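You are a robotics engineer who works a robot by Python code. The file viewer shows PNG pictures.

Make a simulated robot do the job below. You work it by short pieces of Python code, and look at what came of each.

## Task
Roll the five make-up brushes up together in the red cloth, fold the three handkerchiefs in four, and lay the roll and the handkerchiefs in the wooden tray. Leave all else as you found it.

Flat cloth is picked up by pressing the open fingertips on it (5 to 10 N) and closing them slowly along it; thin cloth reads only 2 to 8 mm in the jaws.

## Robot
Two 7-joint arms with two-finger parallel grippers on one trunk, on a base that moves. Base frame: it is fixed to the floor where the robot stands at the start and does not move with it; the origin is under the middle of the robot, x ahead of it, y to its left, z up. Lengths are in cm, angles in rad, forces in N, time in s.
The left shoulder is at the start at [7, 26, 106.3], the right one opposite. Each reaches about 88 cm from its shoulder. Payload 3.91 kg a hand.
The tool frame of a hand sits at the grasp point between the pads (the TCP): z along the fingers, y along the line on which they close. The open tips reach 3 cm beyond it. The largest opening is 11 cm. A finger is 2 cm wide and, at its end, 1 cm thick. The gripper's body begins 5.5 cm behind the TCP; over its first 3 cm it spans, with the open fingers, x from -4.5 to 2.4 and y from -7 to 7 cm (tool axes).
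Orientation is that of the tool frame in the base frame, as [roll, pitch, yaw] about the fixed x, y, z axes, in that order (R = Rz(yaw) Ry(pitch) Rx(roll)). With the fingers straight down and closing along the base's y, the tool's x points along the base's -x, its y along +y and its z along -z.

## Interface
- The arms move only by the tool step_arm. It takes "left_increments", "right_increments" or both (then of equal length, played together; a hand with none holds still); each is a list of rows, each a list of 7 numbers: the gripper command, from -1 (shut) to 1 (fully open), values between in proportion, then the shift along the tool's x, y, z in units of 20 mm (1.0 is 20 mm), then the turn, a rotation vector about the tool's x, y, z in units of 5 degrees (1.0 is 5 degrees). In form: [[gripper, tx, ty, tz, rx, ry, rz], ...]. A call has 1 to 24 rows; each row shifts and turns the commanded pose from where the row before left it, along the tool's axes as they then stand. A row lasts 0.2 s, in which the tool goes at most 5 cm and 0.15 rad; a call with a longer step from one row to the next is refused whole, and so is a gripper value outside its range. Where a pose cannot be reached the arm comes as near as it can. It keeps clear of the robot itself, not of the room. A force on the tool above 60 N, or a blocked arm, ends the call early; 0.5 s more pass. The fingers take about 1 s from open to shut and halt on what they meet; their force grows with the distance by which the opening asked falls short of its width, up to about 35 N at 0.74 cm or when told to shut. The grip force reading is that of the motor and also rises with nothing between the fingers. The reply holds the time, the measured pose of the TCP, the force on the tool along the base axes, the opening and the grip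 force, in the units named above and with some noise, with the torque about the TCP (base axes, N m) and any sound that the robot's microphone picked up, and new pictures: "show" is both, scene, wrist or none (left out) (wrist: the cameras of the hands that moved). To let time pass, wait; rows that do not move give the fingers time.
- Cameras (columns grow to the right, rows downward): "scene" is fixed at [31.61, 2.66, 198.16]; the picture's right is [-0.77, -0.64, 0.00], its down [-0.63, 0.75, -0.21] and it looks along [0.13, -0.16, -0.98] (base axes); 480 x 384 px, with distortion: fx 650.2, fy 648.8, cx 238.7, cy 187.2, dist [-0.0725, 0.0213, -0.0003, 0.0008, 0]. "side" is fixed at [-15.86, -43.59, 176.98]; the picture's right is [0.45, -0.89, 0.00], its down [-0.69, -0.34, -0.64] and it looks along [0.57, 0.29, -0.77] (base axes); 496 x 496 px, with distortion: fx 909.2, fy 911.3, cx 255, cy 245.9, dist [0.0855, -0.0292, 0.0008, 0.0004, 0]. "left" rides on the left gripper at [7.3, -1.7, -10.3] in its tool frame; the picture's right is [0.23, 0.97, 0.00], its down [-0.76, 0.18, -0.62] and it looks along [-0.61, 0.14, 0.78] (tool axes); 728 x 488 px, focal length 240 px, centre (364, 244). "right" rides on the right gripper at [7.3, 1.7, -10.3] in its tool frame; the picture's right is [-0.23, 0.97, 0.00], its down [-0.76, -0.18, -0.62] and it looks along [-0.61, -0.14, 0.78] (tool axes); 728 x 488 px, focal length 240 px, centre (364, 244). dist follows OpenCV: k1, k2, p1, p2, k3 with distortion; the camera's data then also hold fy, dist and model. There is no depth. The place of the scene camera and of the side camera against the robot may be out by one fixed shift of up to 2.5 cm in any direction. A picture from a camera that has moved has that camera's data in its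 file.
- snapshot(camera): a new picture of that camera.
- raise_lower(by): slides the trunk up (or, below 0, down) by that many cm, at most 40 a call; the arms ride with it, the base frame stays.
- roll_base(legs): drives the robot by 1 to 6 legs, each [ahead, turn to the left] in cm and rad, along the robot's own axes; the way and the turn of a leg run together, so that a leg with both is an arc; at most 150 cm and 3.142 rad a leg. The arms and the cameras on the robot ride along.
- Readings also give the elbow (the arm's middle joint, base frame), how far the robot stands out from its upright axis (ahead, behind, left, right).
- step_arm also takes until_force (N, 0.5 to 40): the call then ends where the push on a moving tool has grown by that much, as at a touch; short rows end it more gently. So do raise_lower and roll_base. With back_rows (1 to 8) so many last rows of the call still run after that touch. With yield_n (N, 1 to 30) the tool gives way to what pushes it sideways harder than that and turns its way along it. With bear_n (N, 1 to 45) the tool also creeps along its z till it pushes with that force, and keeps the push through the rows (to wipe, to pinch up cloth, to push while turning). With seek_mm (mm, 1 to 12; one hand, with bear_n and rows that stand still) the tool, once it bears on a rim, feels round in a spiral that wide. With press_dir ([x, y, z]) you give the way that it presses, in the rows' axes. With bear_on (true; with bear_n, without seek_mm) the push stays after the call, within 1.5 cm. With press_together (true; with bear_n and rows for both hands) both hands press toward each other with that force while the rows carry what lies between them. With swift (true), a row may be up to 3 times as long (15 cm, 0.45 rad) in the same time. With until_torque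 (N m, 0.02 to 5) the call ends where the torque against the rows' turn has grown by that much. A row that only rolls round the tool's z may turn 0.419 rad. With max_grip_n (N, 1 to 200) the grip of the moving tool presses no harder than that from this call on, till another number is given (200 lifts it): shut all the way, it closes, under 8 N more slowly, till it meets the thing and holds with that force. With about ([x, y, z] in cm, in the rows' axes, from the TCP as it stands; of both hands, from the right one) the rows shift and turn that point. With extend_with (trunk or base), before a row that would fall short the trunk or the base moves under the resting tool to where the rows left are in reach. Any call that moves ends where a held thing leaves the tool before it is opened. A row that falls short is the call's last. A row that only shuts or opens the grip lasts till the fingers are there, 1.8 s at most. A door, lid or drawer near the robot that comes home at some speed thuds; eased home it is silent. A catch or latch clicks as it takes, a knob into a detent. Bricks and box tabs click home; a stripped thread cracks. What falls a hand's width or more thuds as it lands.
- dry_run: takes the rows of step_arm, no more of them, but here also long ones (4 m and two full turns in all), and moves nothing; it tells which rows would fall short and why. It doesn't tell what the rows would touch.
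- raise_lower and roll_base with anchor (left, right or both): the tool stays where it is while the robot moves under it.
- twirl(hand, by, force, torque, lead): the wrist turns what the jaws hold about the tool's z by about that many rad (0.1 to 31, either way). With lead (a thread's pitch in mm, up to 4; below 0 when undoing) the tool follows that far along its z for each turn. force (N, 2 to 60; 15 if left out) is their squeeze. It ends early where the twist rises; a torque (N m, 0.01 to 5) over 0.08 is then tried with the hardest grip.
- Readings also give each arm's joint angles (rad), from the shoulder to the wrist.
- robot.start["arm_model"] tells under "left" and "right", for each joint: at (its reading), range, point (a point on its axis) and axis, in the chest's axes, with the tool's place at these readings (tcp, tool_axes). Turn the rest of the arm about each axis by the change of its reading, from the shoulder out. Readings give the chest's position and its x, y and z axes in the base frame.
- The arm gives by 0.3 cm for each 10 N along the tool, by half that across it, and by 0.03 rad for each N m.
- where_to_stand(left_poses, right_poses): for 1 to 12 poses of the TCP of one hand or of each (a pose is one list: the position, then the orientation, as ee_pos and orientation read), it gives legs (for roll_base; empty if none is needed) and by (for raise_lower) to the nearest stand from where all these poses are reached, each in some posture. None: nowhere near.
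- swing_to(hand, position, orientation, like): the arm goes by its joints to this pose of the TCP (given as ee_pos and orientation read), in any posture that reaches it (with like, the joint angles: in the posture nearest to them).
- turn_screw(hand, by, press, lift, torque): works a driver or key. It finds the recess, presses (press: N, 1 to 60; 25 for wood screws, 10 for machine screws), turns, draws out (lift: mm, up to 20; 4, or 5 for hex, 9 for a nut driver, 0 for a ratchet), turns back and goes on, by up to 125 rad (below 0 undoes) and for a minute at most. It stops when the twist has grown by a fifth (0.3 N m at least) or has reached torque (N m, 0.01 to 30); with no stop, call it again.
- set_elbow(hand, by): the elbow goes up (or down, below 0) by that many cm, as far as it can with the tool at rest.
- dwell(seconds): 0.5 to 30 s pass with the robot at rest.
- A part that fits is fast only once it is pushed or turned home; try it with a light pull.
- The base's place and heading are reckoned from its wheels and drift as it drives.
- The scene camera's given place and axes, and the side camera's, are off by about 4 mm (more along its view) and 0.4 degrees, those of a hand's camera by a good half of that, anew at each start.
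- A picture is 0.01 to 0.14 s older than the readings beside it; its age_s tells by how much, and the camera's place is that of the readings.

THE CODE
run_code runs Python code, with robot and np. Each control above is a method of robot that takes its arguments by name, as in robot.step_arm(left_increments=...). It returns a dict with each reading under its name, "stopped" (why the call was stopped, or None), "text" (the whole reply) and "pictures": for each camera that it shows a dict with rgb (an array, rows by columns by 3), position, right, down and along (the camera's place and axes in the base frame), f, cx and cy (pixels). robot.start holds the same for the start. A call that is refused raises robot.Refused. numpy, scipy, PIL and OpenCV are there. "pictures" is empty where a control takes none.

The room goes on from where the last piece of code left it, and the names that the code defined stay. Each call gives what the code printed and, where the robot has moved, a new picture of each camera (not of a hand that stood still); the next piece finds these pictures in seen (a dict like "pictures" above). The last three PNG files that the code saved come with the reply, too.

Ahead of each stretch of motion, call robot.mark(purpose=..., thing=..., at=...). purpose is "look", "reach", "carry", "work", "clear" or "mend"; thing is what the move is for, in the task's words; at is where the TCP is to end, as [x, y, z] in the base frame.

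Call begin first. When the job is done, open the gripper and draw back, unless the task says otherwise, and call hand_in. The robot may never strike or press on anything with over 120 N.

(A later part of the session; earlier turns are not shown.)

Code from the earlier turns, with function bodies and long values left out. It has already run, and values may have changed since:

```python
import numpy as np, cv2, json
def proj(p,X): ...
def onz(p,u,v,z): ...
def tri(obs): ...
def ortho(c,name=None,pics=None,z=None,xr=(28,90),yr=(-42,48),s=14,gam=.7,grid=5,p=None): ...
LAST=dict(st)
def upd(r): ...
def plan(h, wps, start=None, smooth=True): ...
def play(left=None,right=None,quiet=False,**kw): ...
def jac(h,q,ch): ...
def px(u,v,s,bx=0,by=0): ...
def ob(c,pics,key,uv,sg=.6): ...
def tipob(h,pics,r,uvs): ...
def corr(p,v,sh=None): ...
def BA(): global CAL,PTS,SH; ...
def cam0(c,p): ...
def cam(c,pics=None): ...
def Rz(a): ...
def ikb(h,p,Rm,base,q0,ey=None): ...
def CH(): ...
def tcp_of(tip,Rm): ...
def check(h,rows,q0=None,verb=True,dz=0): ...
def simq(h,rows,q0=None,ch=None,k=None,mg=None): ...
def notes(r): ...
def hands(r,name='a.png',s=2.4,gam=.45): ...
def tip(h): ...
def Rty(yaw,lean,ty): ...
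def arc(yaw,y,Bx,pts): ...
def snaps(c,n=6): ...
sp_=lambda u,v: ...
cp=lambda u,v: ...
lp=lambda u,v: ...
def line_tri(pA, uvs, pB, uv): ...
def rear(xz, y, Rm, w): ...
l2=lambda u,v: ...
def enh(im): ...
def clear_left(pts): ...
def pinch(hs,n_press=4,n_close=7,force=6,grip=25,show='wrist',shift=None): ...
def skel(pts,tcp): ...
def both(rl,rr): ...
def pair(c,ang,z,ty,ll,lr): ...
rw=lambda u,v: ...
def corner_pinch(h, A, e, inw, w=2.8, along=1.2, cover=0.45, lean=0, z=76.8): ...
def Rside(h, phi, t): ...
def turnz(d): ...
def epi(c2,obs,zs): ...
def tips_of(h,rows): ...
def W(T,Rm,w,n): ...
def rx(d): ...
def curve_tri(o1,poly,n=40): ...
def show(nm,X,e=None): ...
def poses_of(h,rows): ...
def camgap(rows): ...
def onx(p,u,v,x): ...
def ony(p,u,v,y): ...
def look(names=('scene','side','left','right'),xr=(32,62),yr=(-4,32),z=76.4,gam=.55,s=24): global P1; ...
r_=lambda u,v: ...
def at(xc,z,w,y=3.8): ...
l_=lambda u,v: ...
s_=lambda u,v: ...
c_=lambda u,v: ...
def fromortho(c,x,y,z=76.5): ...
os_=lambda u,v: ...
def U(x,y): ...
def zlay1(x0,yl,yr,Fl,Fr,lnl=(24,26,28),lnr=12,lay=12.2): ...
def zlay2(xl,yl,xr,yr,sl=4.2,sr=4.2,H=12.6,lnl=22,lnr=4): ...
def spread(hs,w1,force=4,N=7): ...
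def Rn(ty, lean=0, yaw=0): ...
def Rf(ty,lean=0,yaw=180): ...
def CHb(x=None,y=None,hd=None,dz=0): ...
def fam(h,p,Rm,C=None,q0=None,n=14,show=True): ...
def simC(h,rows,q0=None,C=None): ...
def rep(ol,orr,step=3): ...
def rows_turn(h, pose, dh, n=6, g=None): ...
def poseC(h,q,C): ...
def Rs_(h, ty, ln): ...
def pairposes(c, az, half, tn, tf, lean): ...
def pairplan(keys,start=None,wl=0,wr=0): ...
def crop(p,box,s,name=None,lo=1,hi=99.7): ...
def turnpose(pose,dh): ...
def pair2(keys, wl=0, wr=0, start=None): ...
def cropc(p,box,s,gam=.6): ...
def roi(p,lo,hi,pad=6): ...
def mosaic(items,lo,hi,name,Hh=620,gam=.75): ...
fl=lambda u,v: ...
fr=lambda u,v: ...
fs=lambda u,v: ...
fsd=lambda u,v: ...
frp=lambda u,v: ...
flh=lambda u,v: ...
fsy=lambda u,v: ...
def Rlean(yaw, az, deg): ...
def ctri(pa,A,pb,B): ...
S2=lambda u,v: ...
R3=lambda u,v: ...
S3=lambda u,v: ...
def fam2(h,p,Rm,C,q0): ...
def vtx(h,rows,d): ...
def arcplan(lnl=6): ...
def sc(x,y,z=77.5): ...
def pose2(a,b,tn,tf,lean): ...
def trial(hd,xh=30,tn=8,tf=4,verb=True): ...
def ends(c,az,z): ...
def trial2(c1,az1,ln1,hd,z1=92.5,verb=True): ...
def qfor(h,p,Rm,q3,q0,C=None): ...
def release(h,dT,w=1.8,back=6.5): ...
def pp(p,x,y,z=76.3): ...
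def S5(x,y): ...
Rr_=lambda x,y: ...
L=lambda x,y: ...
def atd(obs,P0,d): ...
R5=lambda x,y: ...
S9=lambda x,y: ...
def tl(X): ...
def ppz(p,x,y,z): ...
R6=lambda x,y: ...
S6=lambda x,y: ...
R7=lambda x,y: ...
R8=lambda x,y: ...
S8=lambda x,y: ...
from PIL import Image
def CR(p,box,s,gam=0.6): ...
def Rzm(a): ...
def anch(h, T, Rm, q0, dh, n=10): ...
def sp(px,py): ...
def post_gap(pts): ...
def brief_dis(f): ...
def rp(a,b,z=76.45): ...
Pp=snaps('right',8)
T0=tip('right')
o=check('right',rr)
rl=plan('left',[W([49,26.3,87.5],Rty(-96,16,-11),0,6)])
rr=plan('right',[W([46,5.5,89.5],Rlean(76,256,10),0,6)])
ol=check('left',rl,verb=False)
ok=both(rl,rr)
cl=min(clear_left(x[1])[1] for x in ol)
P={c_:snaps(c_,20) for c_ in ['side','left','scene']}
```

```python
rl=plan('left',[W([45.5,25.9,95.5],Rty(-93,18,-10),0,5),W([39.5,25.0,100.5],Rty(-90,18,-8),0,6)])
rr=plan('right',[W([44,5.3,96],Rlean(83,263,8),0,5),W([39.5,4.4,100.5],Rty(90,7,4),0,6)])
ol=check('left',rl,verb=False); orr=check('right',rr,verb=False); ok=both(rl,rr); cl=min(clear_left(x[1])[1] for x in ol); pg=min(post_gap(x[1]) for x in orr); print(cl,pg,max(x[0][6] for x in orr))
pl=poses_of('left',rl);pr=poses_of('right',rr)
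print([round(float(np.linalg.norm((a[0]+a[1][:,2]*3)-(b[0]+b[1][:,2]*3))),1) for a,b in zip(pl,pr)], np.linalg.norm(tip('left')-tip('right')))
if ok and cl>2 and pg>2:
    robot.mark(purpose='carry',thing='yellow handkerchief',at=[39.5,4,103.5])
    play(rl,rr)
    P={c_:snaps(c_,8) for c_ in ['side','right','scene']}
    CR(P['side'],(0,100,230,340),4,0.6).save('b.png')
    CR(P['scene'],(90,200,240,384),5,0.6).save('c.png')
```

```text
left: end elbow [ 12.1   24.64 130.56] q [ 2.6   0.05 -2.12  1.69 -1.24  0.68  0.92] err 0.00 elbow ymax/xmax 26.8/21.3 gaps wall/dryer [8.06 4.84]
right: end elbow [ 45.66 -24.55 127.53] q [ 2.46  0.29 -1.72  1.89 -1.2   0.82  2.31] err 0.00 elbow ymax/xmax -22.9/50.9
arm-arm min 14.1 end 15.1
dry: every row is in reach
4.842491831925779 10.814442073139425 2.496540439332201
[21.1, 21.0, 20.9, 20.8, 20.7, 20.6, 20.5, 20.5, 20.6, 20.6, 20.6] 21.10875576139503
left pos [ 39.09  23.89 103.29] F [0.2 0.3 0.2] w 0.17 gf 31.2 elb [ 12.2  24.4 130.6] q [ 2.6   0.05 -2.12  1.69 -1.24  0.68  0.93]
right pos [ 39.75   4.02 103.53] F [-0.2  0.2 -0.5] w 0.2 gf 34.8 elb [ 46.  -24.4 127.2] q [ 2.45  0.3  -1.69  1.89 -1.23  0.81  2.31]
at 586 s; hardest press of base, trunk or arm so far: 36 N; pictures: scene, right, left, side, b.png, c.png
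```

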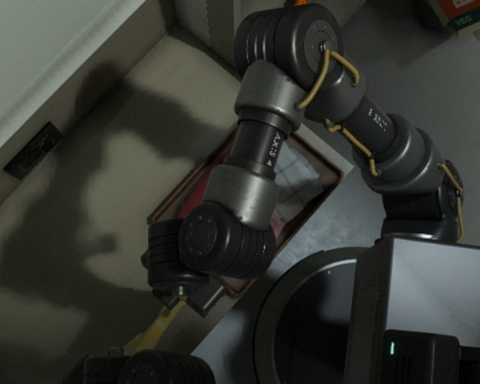

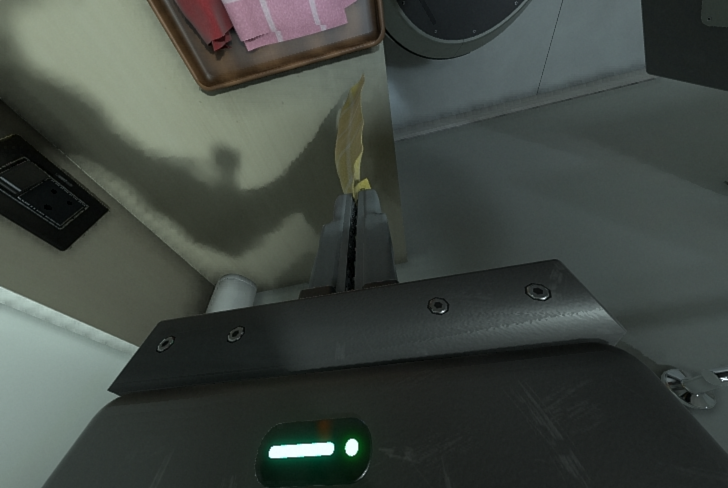

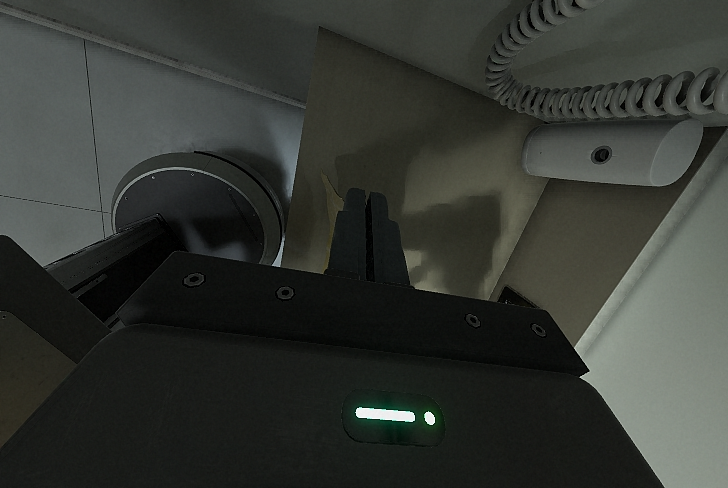

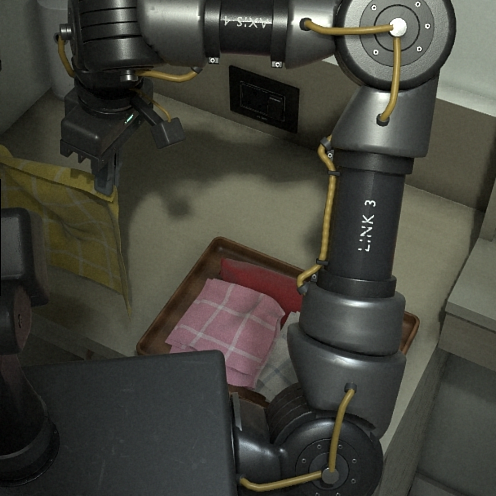

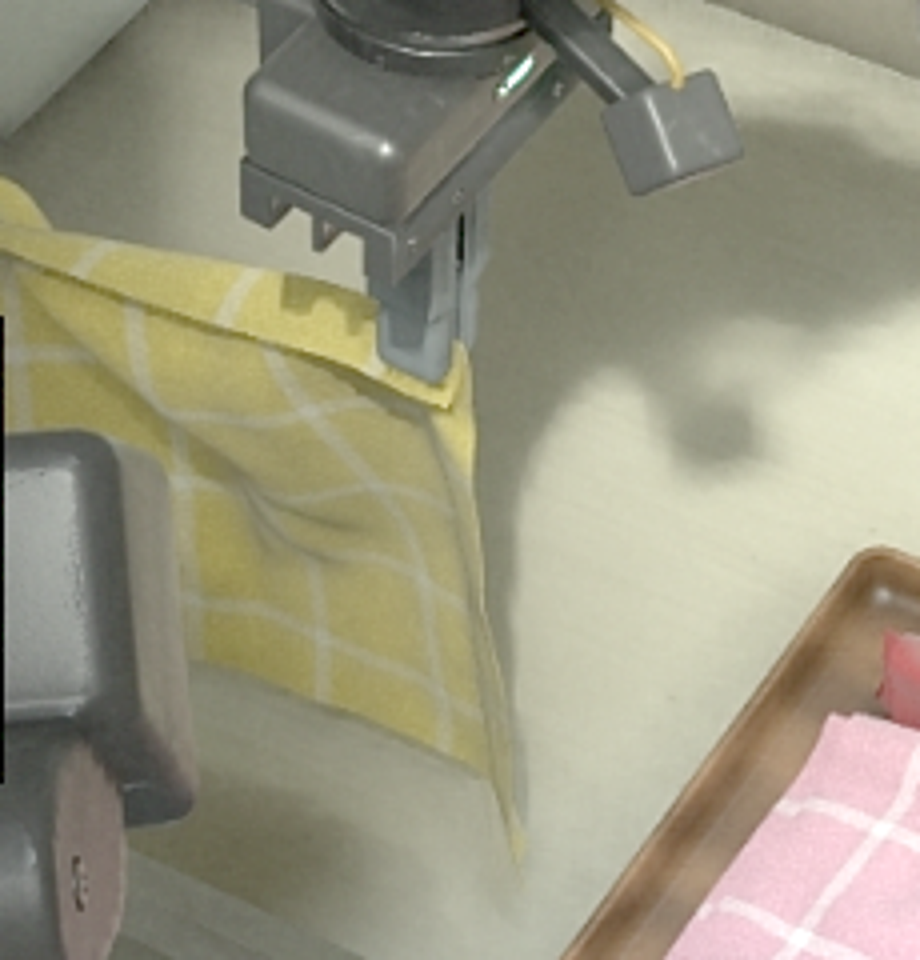

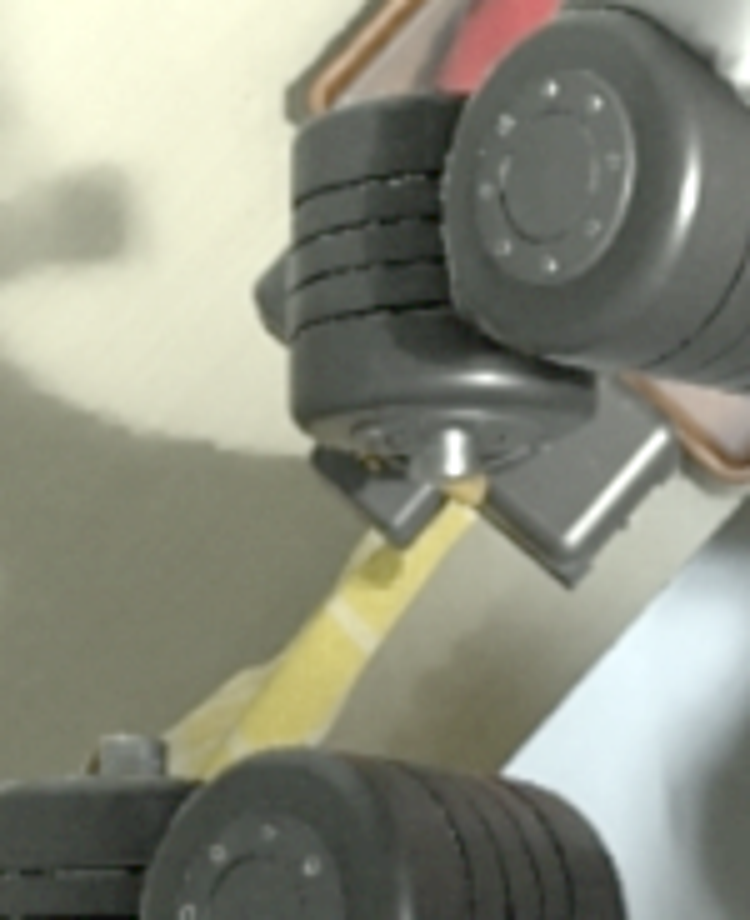

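```python
P={c_:snaps(c_,12) for c_ in ['side','left','right']}
CR(P['right'],(290,50,430,230),6,0.55).save('a.png')
CR(P['left'],(280,150,400,290),7,0.45).save('b.png')
S=P['side']
# side-camera bias from the right fingertip
print('tip proj',np.round(proj(S,tip('right')),1))
CR(S,(60,150,160,330),6,0.6).save('c.png')
print('D',tri([(P['right'],362.5,75),(S,130-7,316+7)]),tri([(P['right'],362.5,75),(S,130,316)]))
for z in [77,78,79,80]: print(z,np.round(onz(P['right'],362.5,75,z),1),np.round(onz(S,130,316,z),1),np.round(onz(S,122.5,294.5,z),1),np.round(onz(P['left'],322,175,z),1))
```

```text
tip proj [[ 97.2 197.2]]
D (array([37.08,  1.74, 80.43]), [0.23, 0.23]) (array([37.33,  1.07, 82.16]), [0.15, 0.15])
77 [37.   2.2 77. ] [40.3  3.4 77. ] [42.9  6.2 77. ] [38.1 23.9 77. ]
78 [37.1  2.  78. ] [39.7  2.9 78. ] [42.3  5.7 78. ] [38.1 24.  78. ]
79 [37.1  1.8 79. ] [39.2  2.4 79. ] [41.7  5.2 79. ] [38.  24.1 79. ]
80 [37.2  1.6 80. ] [38.6  1.9 80. ] [41.1  4.7 80. ] [37.9 24.2 80. ]
at 586 s; hardest press of base, trunk or arm so far: 36 N; pictures: a.png, b.png, c.png
```

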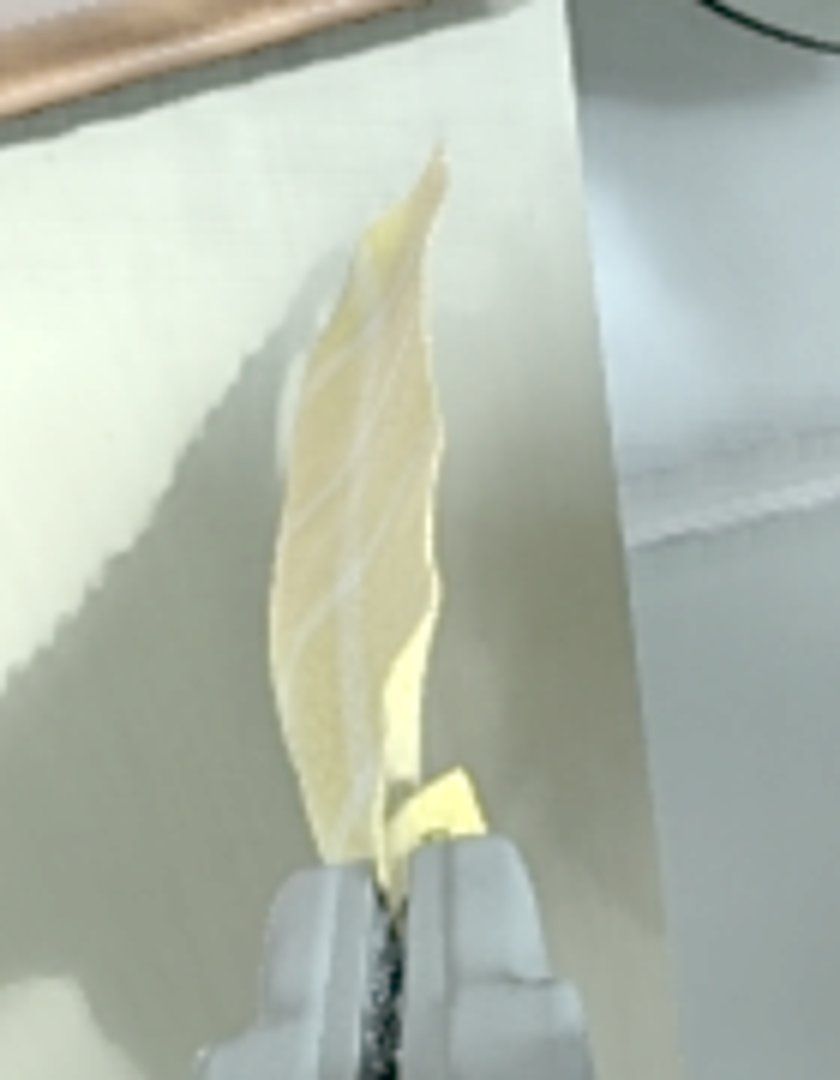

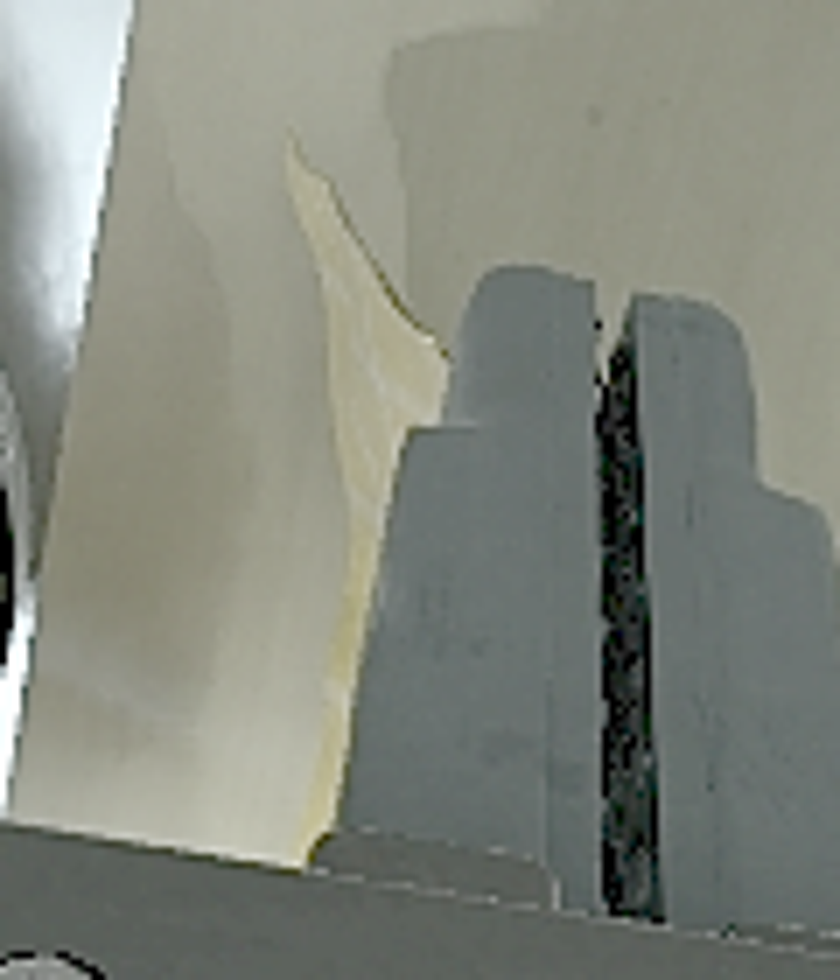

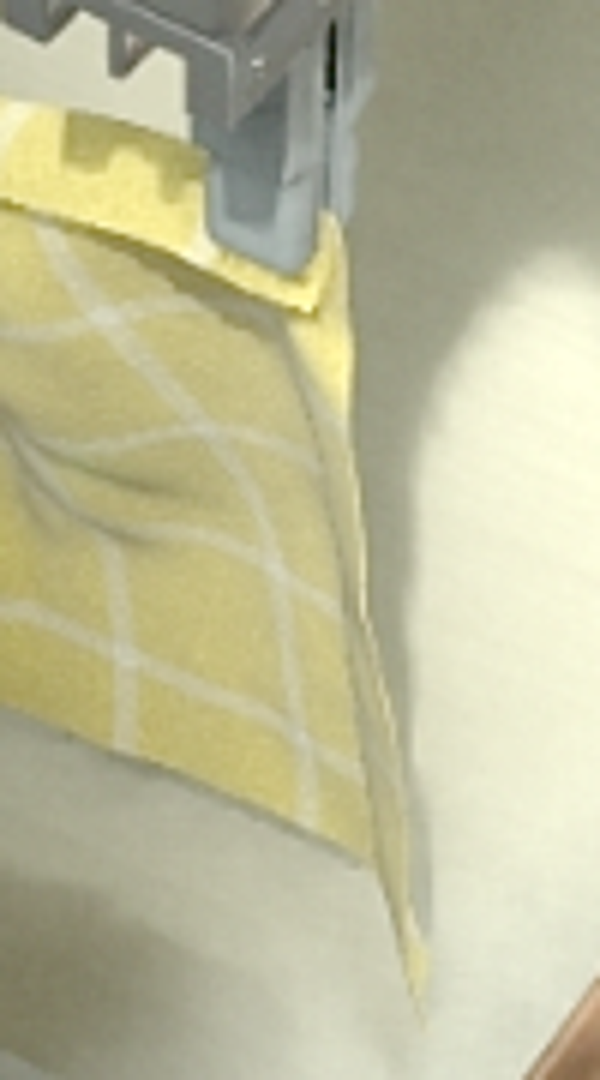

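```python
Rr=P['right']
print('table edge',np.round(onz(Rr,290+568/6,50+20/6,76.1),1),np.round(onz(Rr,290+640/6,50+640/6,76.1),1))
print('tray rim outer',np.round(onz(Rr,212,92,78.2),1),np.round(onz(Rr,380,43,78.2),1))
keys=[(37.3,98.3,4),(39.2,96.6,3),(42.7,94.2,3),(50.2,86.5,6),(56.2,79.3,6)]
tl_=[-8,-8,-8,-8,-8]; tr_=[5,5,5,4,2]
rl=plan('left',[W([x,26.1,z],Rty(-90,18,t),0,n) for (x,z,n),t in zip(keys,tl_)])
rr=plan('right',[W([x,5.5,z],Rty(90,7,t),0,n) for (x,z,n),t in zip(keys,tr_)])
ol=check('left',rl,verb=False); orr=check('right',rr,verb=False); ok=both(rl,rr); cl=min(clear_left(x[1])[1] for x in ol); pg=min(post_gap(x[1]) for x in orr); print(cl,pg,max(x[0][6] for x in orr))
```

```text
table edge [33.8  0.9 76.1] [34.1 14.3 76.1]
tray rim outer [55.  -0.8 78.2] [34.5 -0.5 78.2]
left: end elbow [ 28.81  21.74 111.86] q [ 1.99 -0.25 -2.27  1.02 -1.19  0.43  0.72] err 0.00 elbow ymax/xmax 26.9/28.8 gaps wall/dryer [8.02 5.13]
right: end elbow [ 54.91 -21.63 114.45] q [ 2.05  0.35 -2.05  1.7  -1.08  0.4   1.92] err 0.00 elbow ymax/xmax -21.6/54.9
arm-arm min 14.0 end 14.0
dry: every row is in reach
5.128773072755742 9.30156580389643 2.4179913173896206
at 586 s; hardest press of base, trunk or arm so far: 36 N; pictures: scene, side
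```

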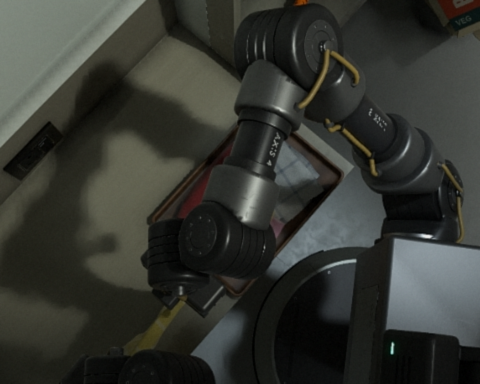

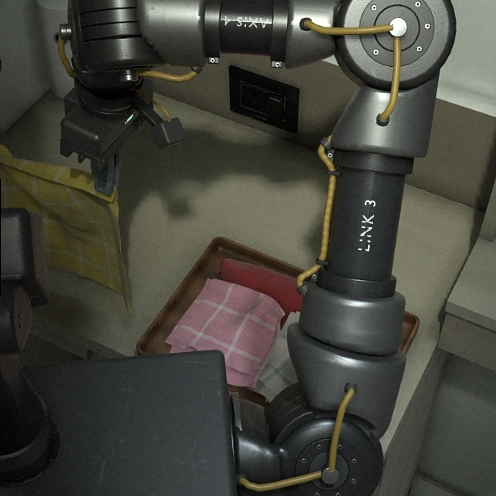

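```python
robot.mark(purpose='work',thing='yellow handkerchief',at=[56.2,5.2,82.3])
play(rl,rr)
P={c_:snaps(c_,8) for c_ in ['side','right','scene','left']}
CR(P['side'],(0,120,260,360),4,0.6).save('b.png')
CR(P['scene'],(50,200,240,384),5,0.6).save('c.png')
```

```text
left pos [55.89 25.16 82.24] F [ 0.4  0.7 -0.1] w 0.17 gf 30.9 elb [ 28.9  22.  111.7] q [ 1.98 -0.25 -2.24  1.01 -1.21  0.4   0.71]
right pos [56.24  5.07 82.19] F [ 0.   0.3 -0.6] w 0.2 gf 35.5 elb [ 55.1 -21.6 114.1] q [ 2.04  0.35 -2.03  1.69 -1.1   0.4   1.92]
at 591 s; hardest press of base, trunk or arm so far: 36 N; pictures: scene, right, left, side, b.png, c.png
```

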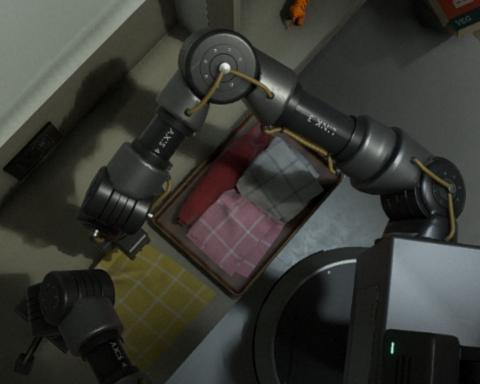

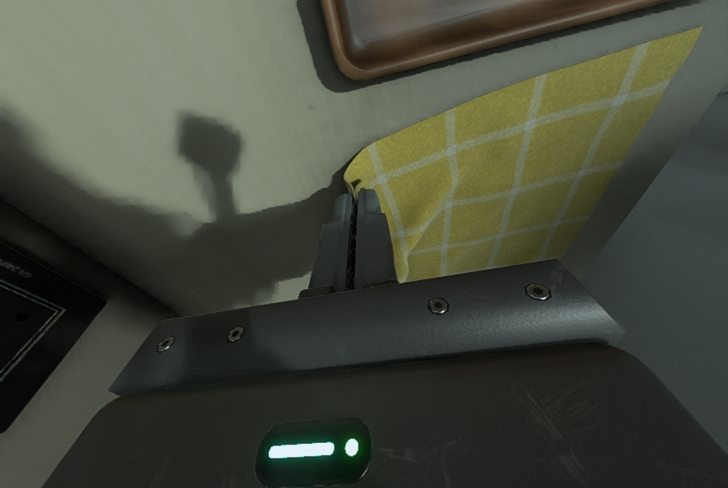

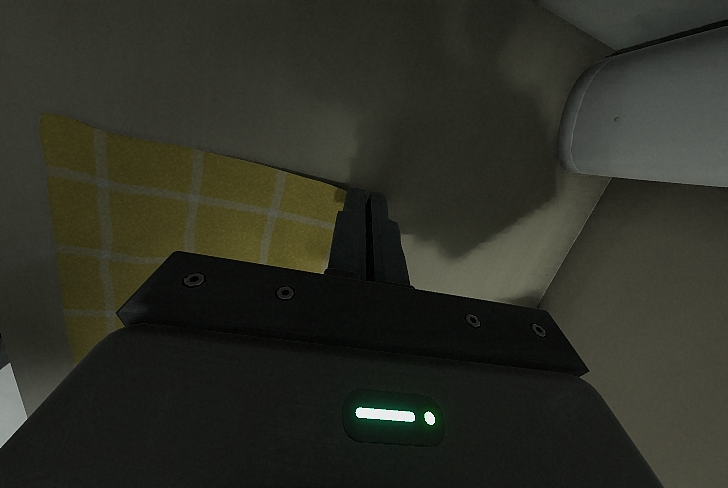

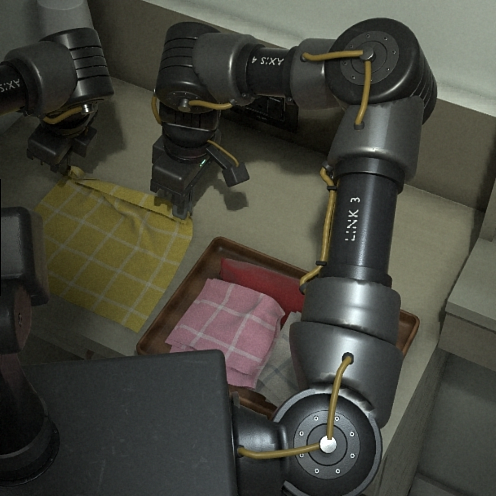

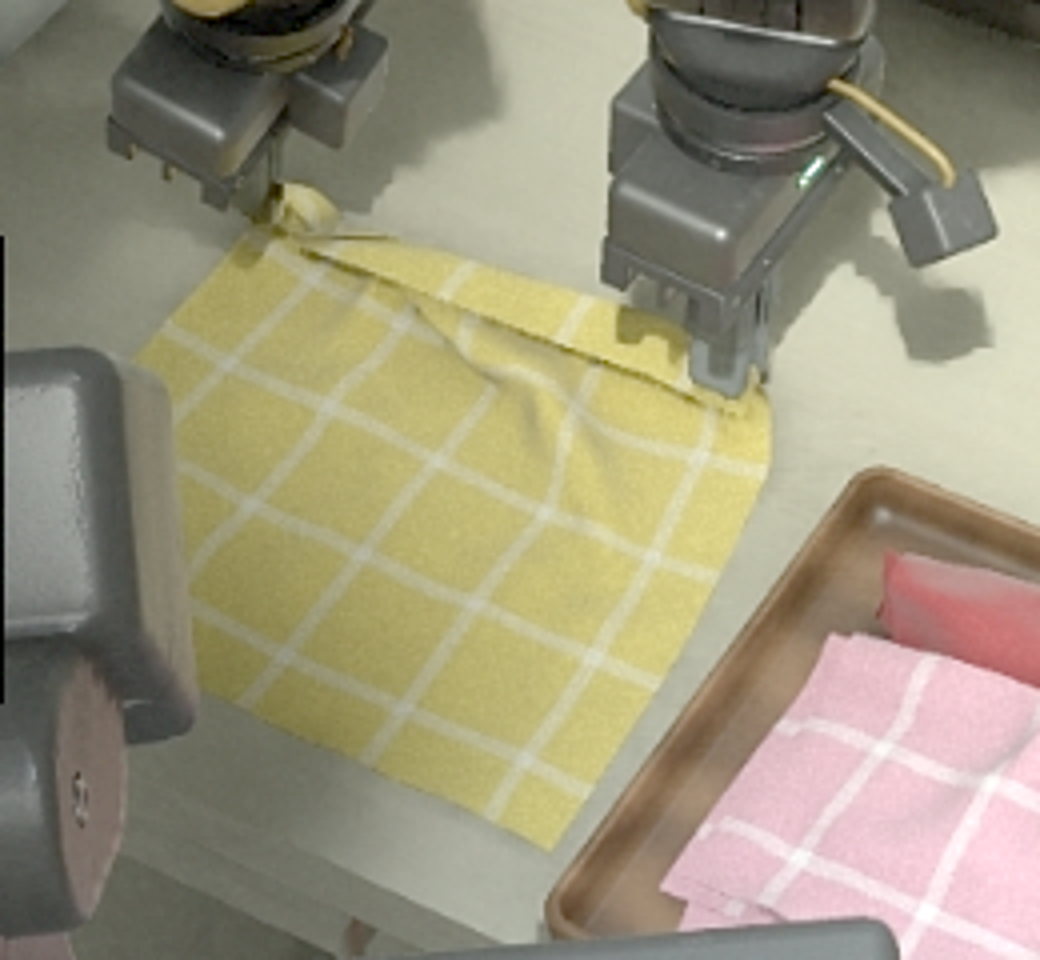

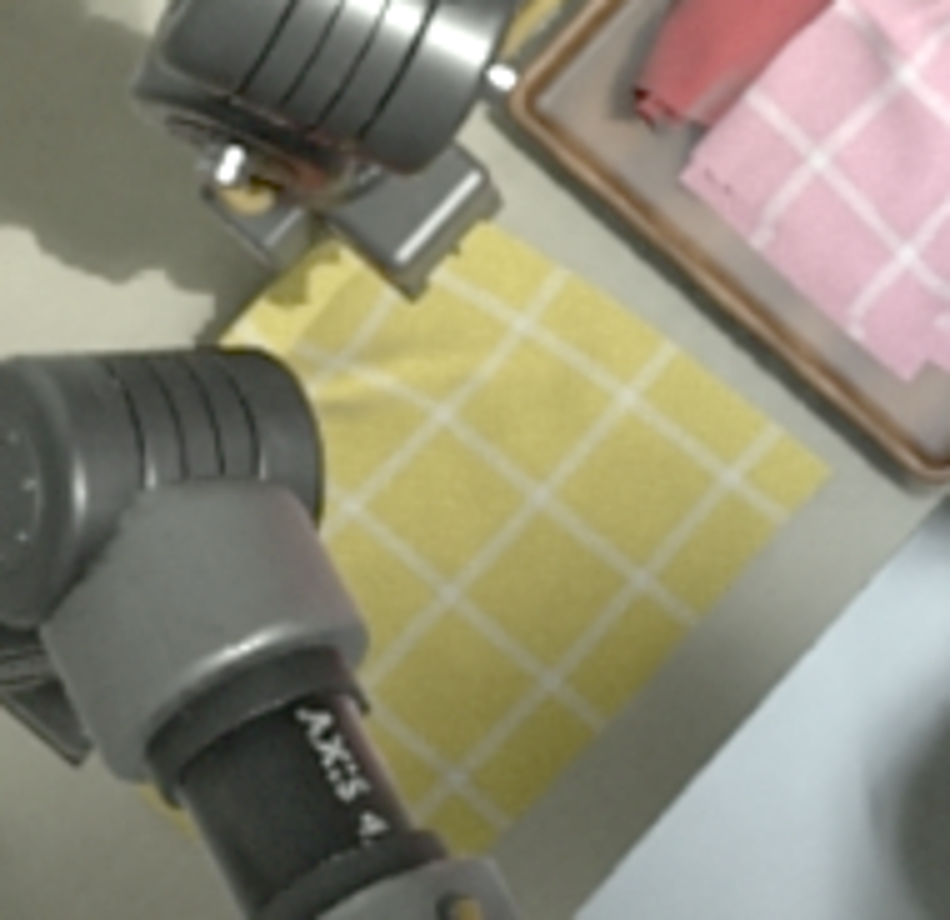

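```python
P={c_:snaps(c_,16) for c_ in ['side','right','scene','left']}
CR(P['side'],(45,150,135,215),15,0.55).save('a.png')
o1=ortho('right',None,P,z=76.4,xr=(32,64),yr=(-2,32),s=20,grid=2,gam=0.6)
o2=ortho('left',None,P,z=76.4,xr=(32,64),yr=(-2,32),s=20,grid=2,gam=0.45)
o3=ortho('side',None,P,z=76.4,xr=(32,64),yr=(-2,32),s=20,grid=2,gam=0.6)
def asim(o): return o if isinstance(o,Image.Image) else Image.fromarray(np.uint8(o))
o1,o2,o3=map(asim,(o1,o2,o3))
im=Image.new('RGB',(o1.width*2,o1.height)); im.paste(o2,(0,0)); im.paste(o1,(o1.width,0)); im.save('b.png'); o3.save('c.png')
print(np.round(onz(P['right'],701,27,76.35),2),np.round(onz(P['left'],41,113,76.35),2))
```

```text
[37.46  1.44 76.35] [38.95 27.37 76.35]
at 591 s; hardest press of base, trunk or arm so far: 36 N; pictures: a.png, b.png, c.png
```

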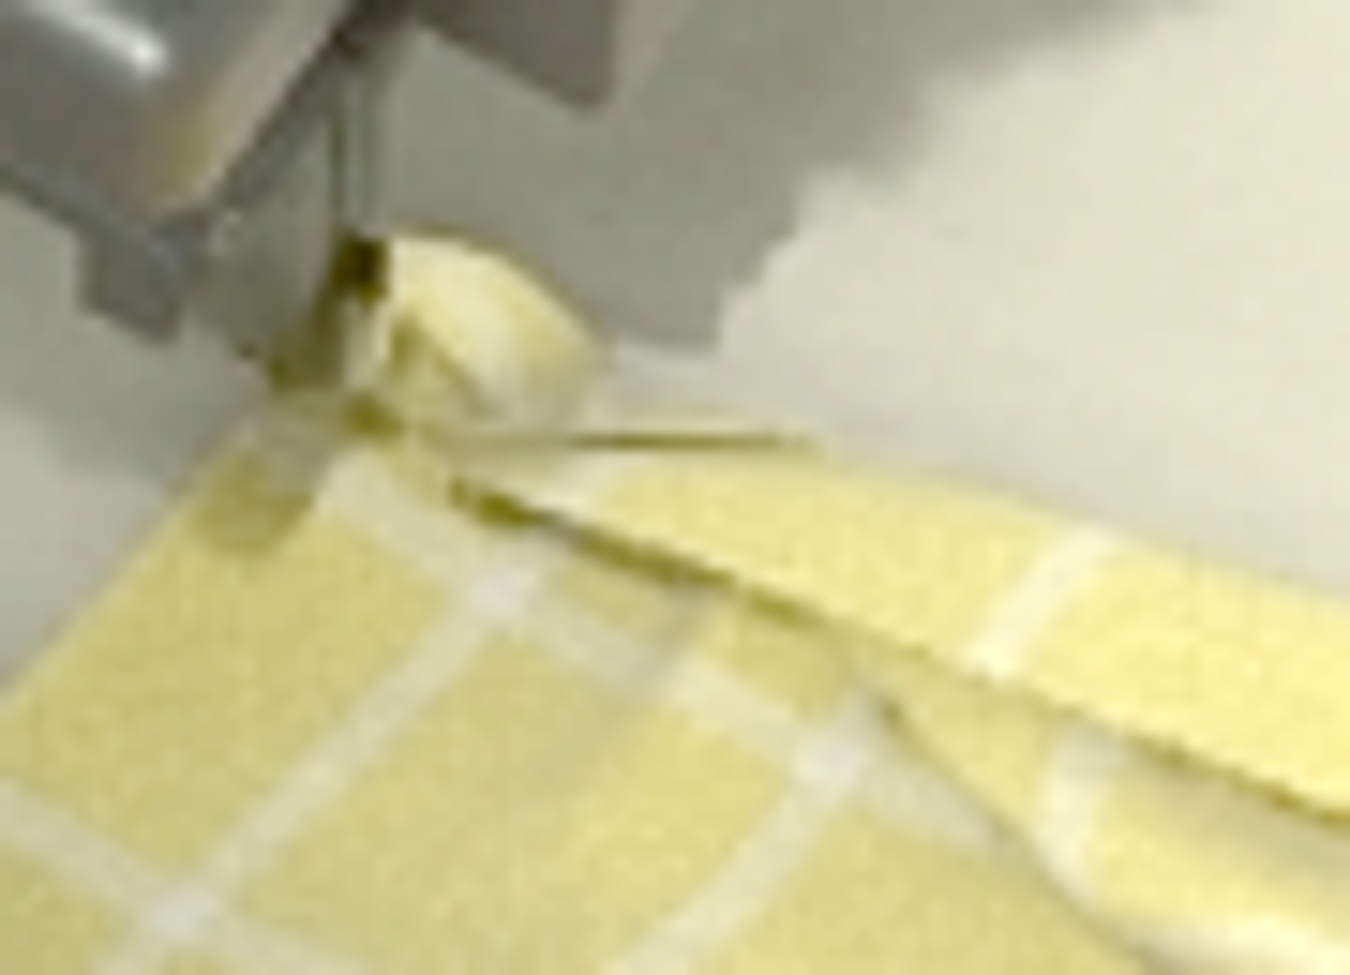

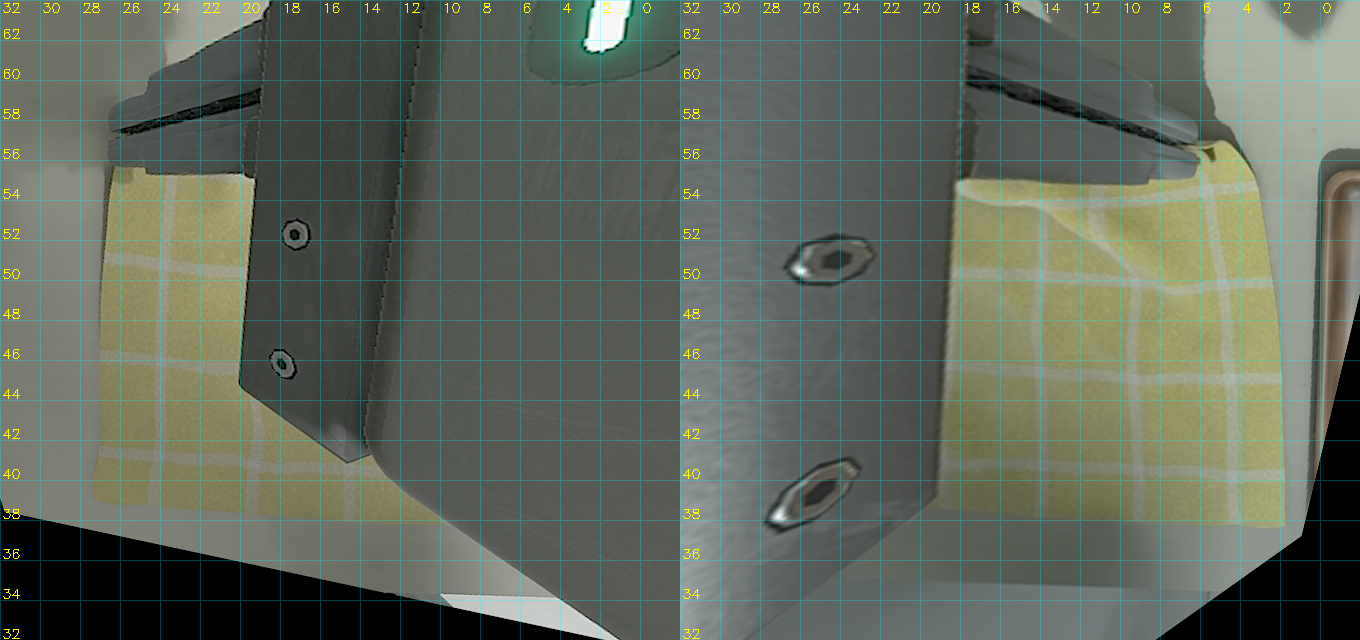

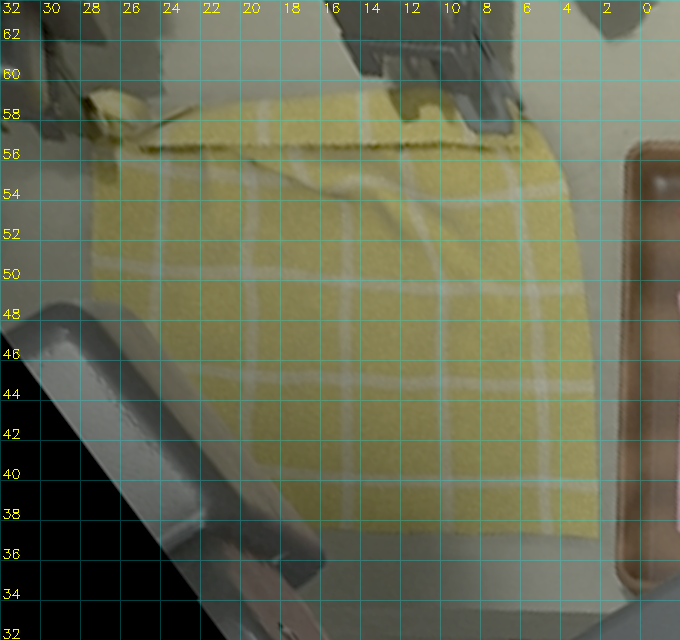

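```python
brief_dis(spread)
kr=[W([54,5.0,82.8],Rty(88,7,2),0,3),W([49.6,4.2,84.0],Rty(88,6,2),0,3),W([45,3.6,82.2],Rty(88,4,1),0,3),W([42,3.2,79],Rty(88,3,0),0,3),W([41.3,3.15,77.5],Rty(88,3,0),0,3)]
kl=[W([54.3,25.7,83],Rty(-87,18,-6),0,3),W([50,25.2,84.5],Rty(-80,18,-2),0,3),W([45.3,25.2,82.8],Rty(-72,18,3),0,3),W([42,25.3,79.6],Rty(-65,18,7),0,3),W([40.9,25.4,78.0],Rty(-62,18,9),0,3)]
rl=plan('left',kl); rr=plan('right',kr)
ol=check('left',rl,verb=False); orr=check('right',rr,verb=False); ok=both(rl,rr); cl=min(clear_left(x[1])[1] for x in ol); pg=min(post_gap(x[1]) for x in orr); print(cl,pg,max(x[0][6] for x in orr))
rep(ol,orr,3)
print(np.round(Rty(-62,18,9),2))
```

```text
BUILD_MAP: =>a hs GET_ITER: FOR_ITER:to L6 =>h meas + NULL h CALL: UNPACK_SEQUENCE: STORE_FAST_STORE_FAST:p, Rm GR h BINARY_SUBSCR: =>g0 g_of + NULL LOAD_FAST_LOAD_FAST:w1, h BINARY_SUBSCR: CALL: =>g1 LAST h '_width' BINARY_OP:+ BINARY_SUBSCR: =>w0 np .sign + NULL|self Rm (0, 1) BINARY_SUBSCR: CALL: UNARY_NEGATIVE: =>sg max + NULL g0 g_of + NULL 0.2 CALL: CALL: =>gs range + NULL 3 CALL: GET_ITER: LOAD_FAST_AND_CLEAR:_ SWAP: BUILD_LIST: SWAP: GET_ITER: FOR_ITER:to L3 STORE_FAST_LOAD_FAST:_, g0 0 0 0 0 0 0 BUILD_LIST: LIST_APPEND: JUMP_BACKWARD:to L2 END_FOR: SWAP: =>_ range + NULL N CALL: GET_ITER: LOAD_FAST_AND_CLEAR:i SWAP: BUILD_LIST: SWAP: GET_ITER: FOR_ITER:to L5 =>i float + NULL LOAD_FAST_LOAD_FAST:gs, g1 gs BINARY_OP:- i 1 BINARY_OP:+ BINARY_OP:* N BINARY_OP:/ BINARY_OP:+ CALL: 0 float + NULL LOAD_FAST_LOAD_FAST:sg, w1 h BINARY_SUBSCR: w0 BINARY_OP:- BINARY_OP:* 2 BINARY_OP:/ 2 BINARY_OP:/ N BINARY_OP:/ CALL: 0 0 0 0 BUILD_LIST: LIST_APPEND: JUMP_BACKWARD:to L4 END_FOR: SWAP: =>i BINARY_OP:+ float + NULL g1 CALL: 0 0 0 0 0 0 BUILD_LIST: BUILD_LIST: BINARY_OP:+ LOAD_FAST_LOAD_FAST:a, h STORE_SUBSCR: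 JUMP_BACKWARD:to L1 END_FOR: play + NULL a .get + NULL|self 'left' CALL: a .get + NULL|self 'right' CALL: force 'wrist' ('bear_n', 'show') CALL_KW: RETURN_VALUE: SWAP: SWAP: =>_ RERAISE: SWAP: SWAP: =>i RERAISE:
left: end elbow [ 25.47  25.99 116.49] q [ 2.11 -0.11 -2.22  1.58 -1.25  0.5   1.41] err 0.00 elbow ymax/xmax 26.1/28.8 gaps wall/dryer [8.82 6.64]
right: end elbow [ 53.18 -17.38 115.22] q [ 2.04  0.23 -1.89  2.16 -1.12  0.23  2.51] err 0.00 elbow ymax/xmax -17.4/54.9
arm-arm min 13.0 end 13.4
dry: every row is in reach
6.644722739750383 8.907966576779586 2.506964274392904
0 [ 1.99 -0.25 -2.23  1.   -1.24  0.42  0.7 ] [ 29.  22. 112.] 0.0 | [ 2.05  0.36 -2.02  1.71 -1.1   0.41  1.94] [ 55. -22. 115.] 0.0 13.8
3 [ 2.08 -0.22 -2.18  1.09 -1.32  0.47  0.77] [ 27.  22. 115.] 0.0 | [ 2.12  0.36 -1.96  1.81 -1.14  0.44  2.06] [ 54. -23. 117.] 0.0 13.4
6 [ 2.14 -0.16 -2.16  1.3  -1.33  0.5   0.99] [ 26.  24. 118.] 0.0 | [ 2.14  0.35 -1.9   1.96 -1.15  0.42  2.23] [ 53. -22. 118.] 0.0 13.2
9 [ 2.15 -0.11 -2.18  1.49 -1.29  0.51  1.22] [ 25.  25. 118.] 0.0 | [ 2.11  0.29 -1.88  2.09 -1.13  0.34  2.4 ] [ 53. -20. 117.] 0.0 13.1
12 [ 2.12 -0.1  -2.21  1.57 -1.26  0.5   1.37] [ 25.  26. 117.] 0.0 | [ 2.06  0.24 -1.88  2.15 -1.12  0.26  2.49] [ 53. -18. 116.] 0.0 13.4
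14 [ 2.11 -0.11 -2.22  1.58 -1.25  0.5   1.41] [ 25.  26. 116.] 0.0 | [ 2.04  0.23 -1.89  2.16 -1.12  0.23  2.51] [ 53. -17. 115.] 0.0 13.4
[[-0.42  0.89 -0.15]
 [ 0.84  0.45  0.31]
 [ 0.34  0.01 -0.94]]
at 591 s; hardest press of base, trunk or arm so far: 36 N; pictures: scene, side
```

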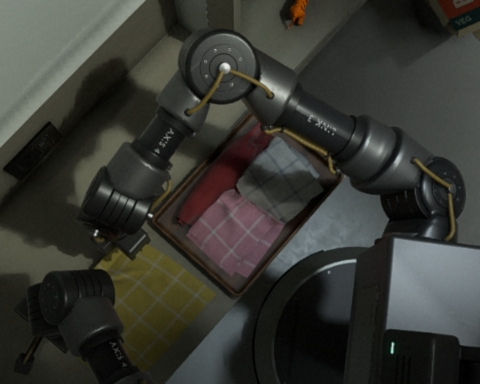

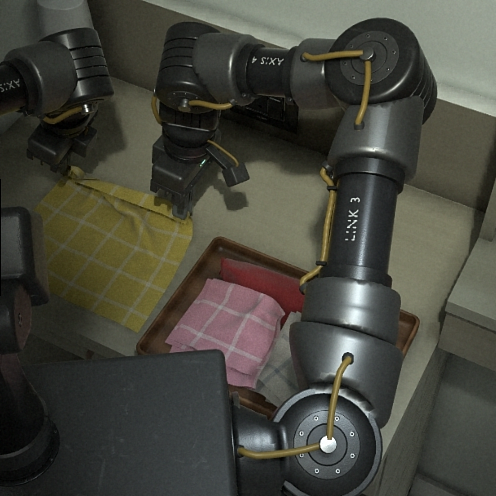

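```python
kr=[W([54,5.0,82.8],Rty(88,7,2),0,3),W([49.6,4.4,84.0],Rty(88,7,2),0,3),W([45,4.0,82.2],Rty(88,6,1),0,3),W([42.6,3.7,79.8],Rty(88,5,0),0,3)]
kl=[W([54.3,25.6,83],Rty(-87,18,-6),0,3),W([50,25.1,84.5],Rty(-80,17,-2),0,3),W([45.3,24.8,82.8],Rty(-72,16,3),0,3),W([42.6,24.7,80.4],Rty(-66,16,7),0,3)]
rl=plan('left',kl); rr=plan('right',kr)
ol=check('left',rl,verb=False); ok=both(rl,rr); cl=min(clear_left(x[1])[1] for x in ol)
if ok and cl>2:
    robot.mark(purpose='work',thing='yellow handkerchief, first fold',at=[41.3,3,80.3])
    play(rl,rr)
    P={c_:snaps(c_,10) for c_ in ['side','right','scene','left']}
    CR(P['side'],(0,170,200,350),6,0.6).save('a.png')
    CR(P['left'],(250,100,620,300),4,0.45).save('b.png')
    CR(P['right'],(100,100,520,300),3,0.6).save('c.png')
```

```text
left: end elbow [ 24.98  25.73 117.51] q [ 2.14 -0.1  -2.19  1.52 -1.27  0.54  1.3 ] err 0.00 elbow ymax/xmax 25.9/28.8 gaps wall/dryer [8.99 6.74]
right: end elbow [ 53.17 -19.1  116.46] q [ 2.08  0.27 -1.87  2.13 -1.11  0.27  2.46] err 0.00 elbow ymax/xmax -19.1/54.9
arm-arm min 13.5 end 13.8
dry: every row is in reach
left pos [43.   23.93 83.29] F [0.6 0.2 0.1] w 0.17 gf 30.5 elb [ 25.   25.7 117.4] q [ 2.14 -0.11 -2.19  1.51 -1.27  0.55  1.29]
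right pos [42.59  3.52 82.71] F [-0.2  0.5 -0.5] w 0.2 gf 35.5 elb [ 53.  -19.1 116.7] q [ 2.09  0.27 -1.89  2.13 -1.1   0.27  2.46]
at 594 s; hardest press of base, trunk or arm so far: 36 N; pictures: scene, right, left, side, a.png, b.png, c.png
```

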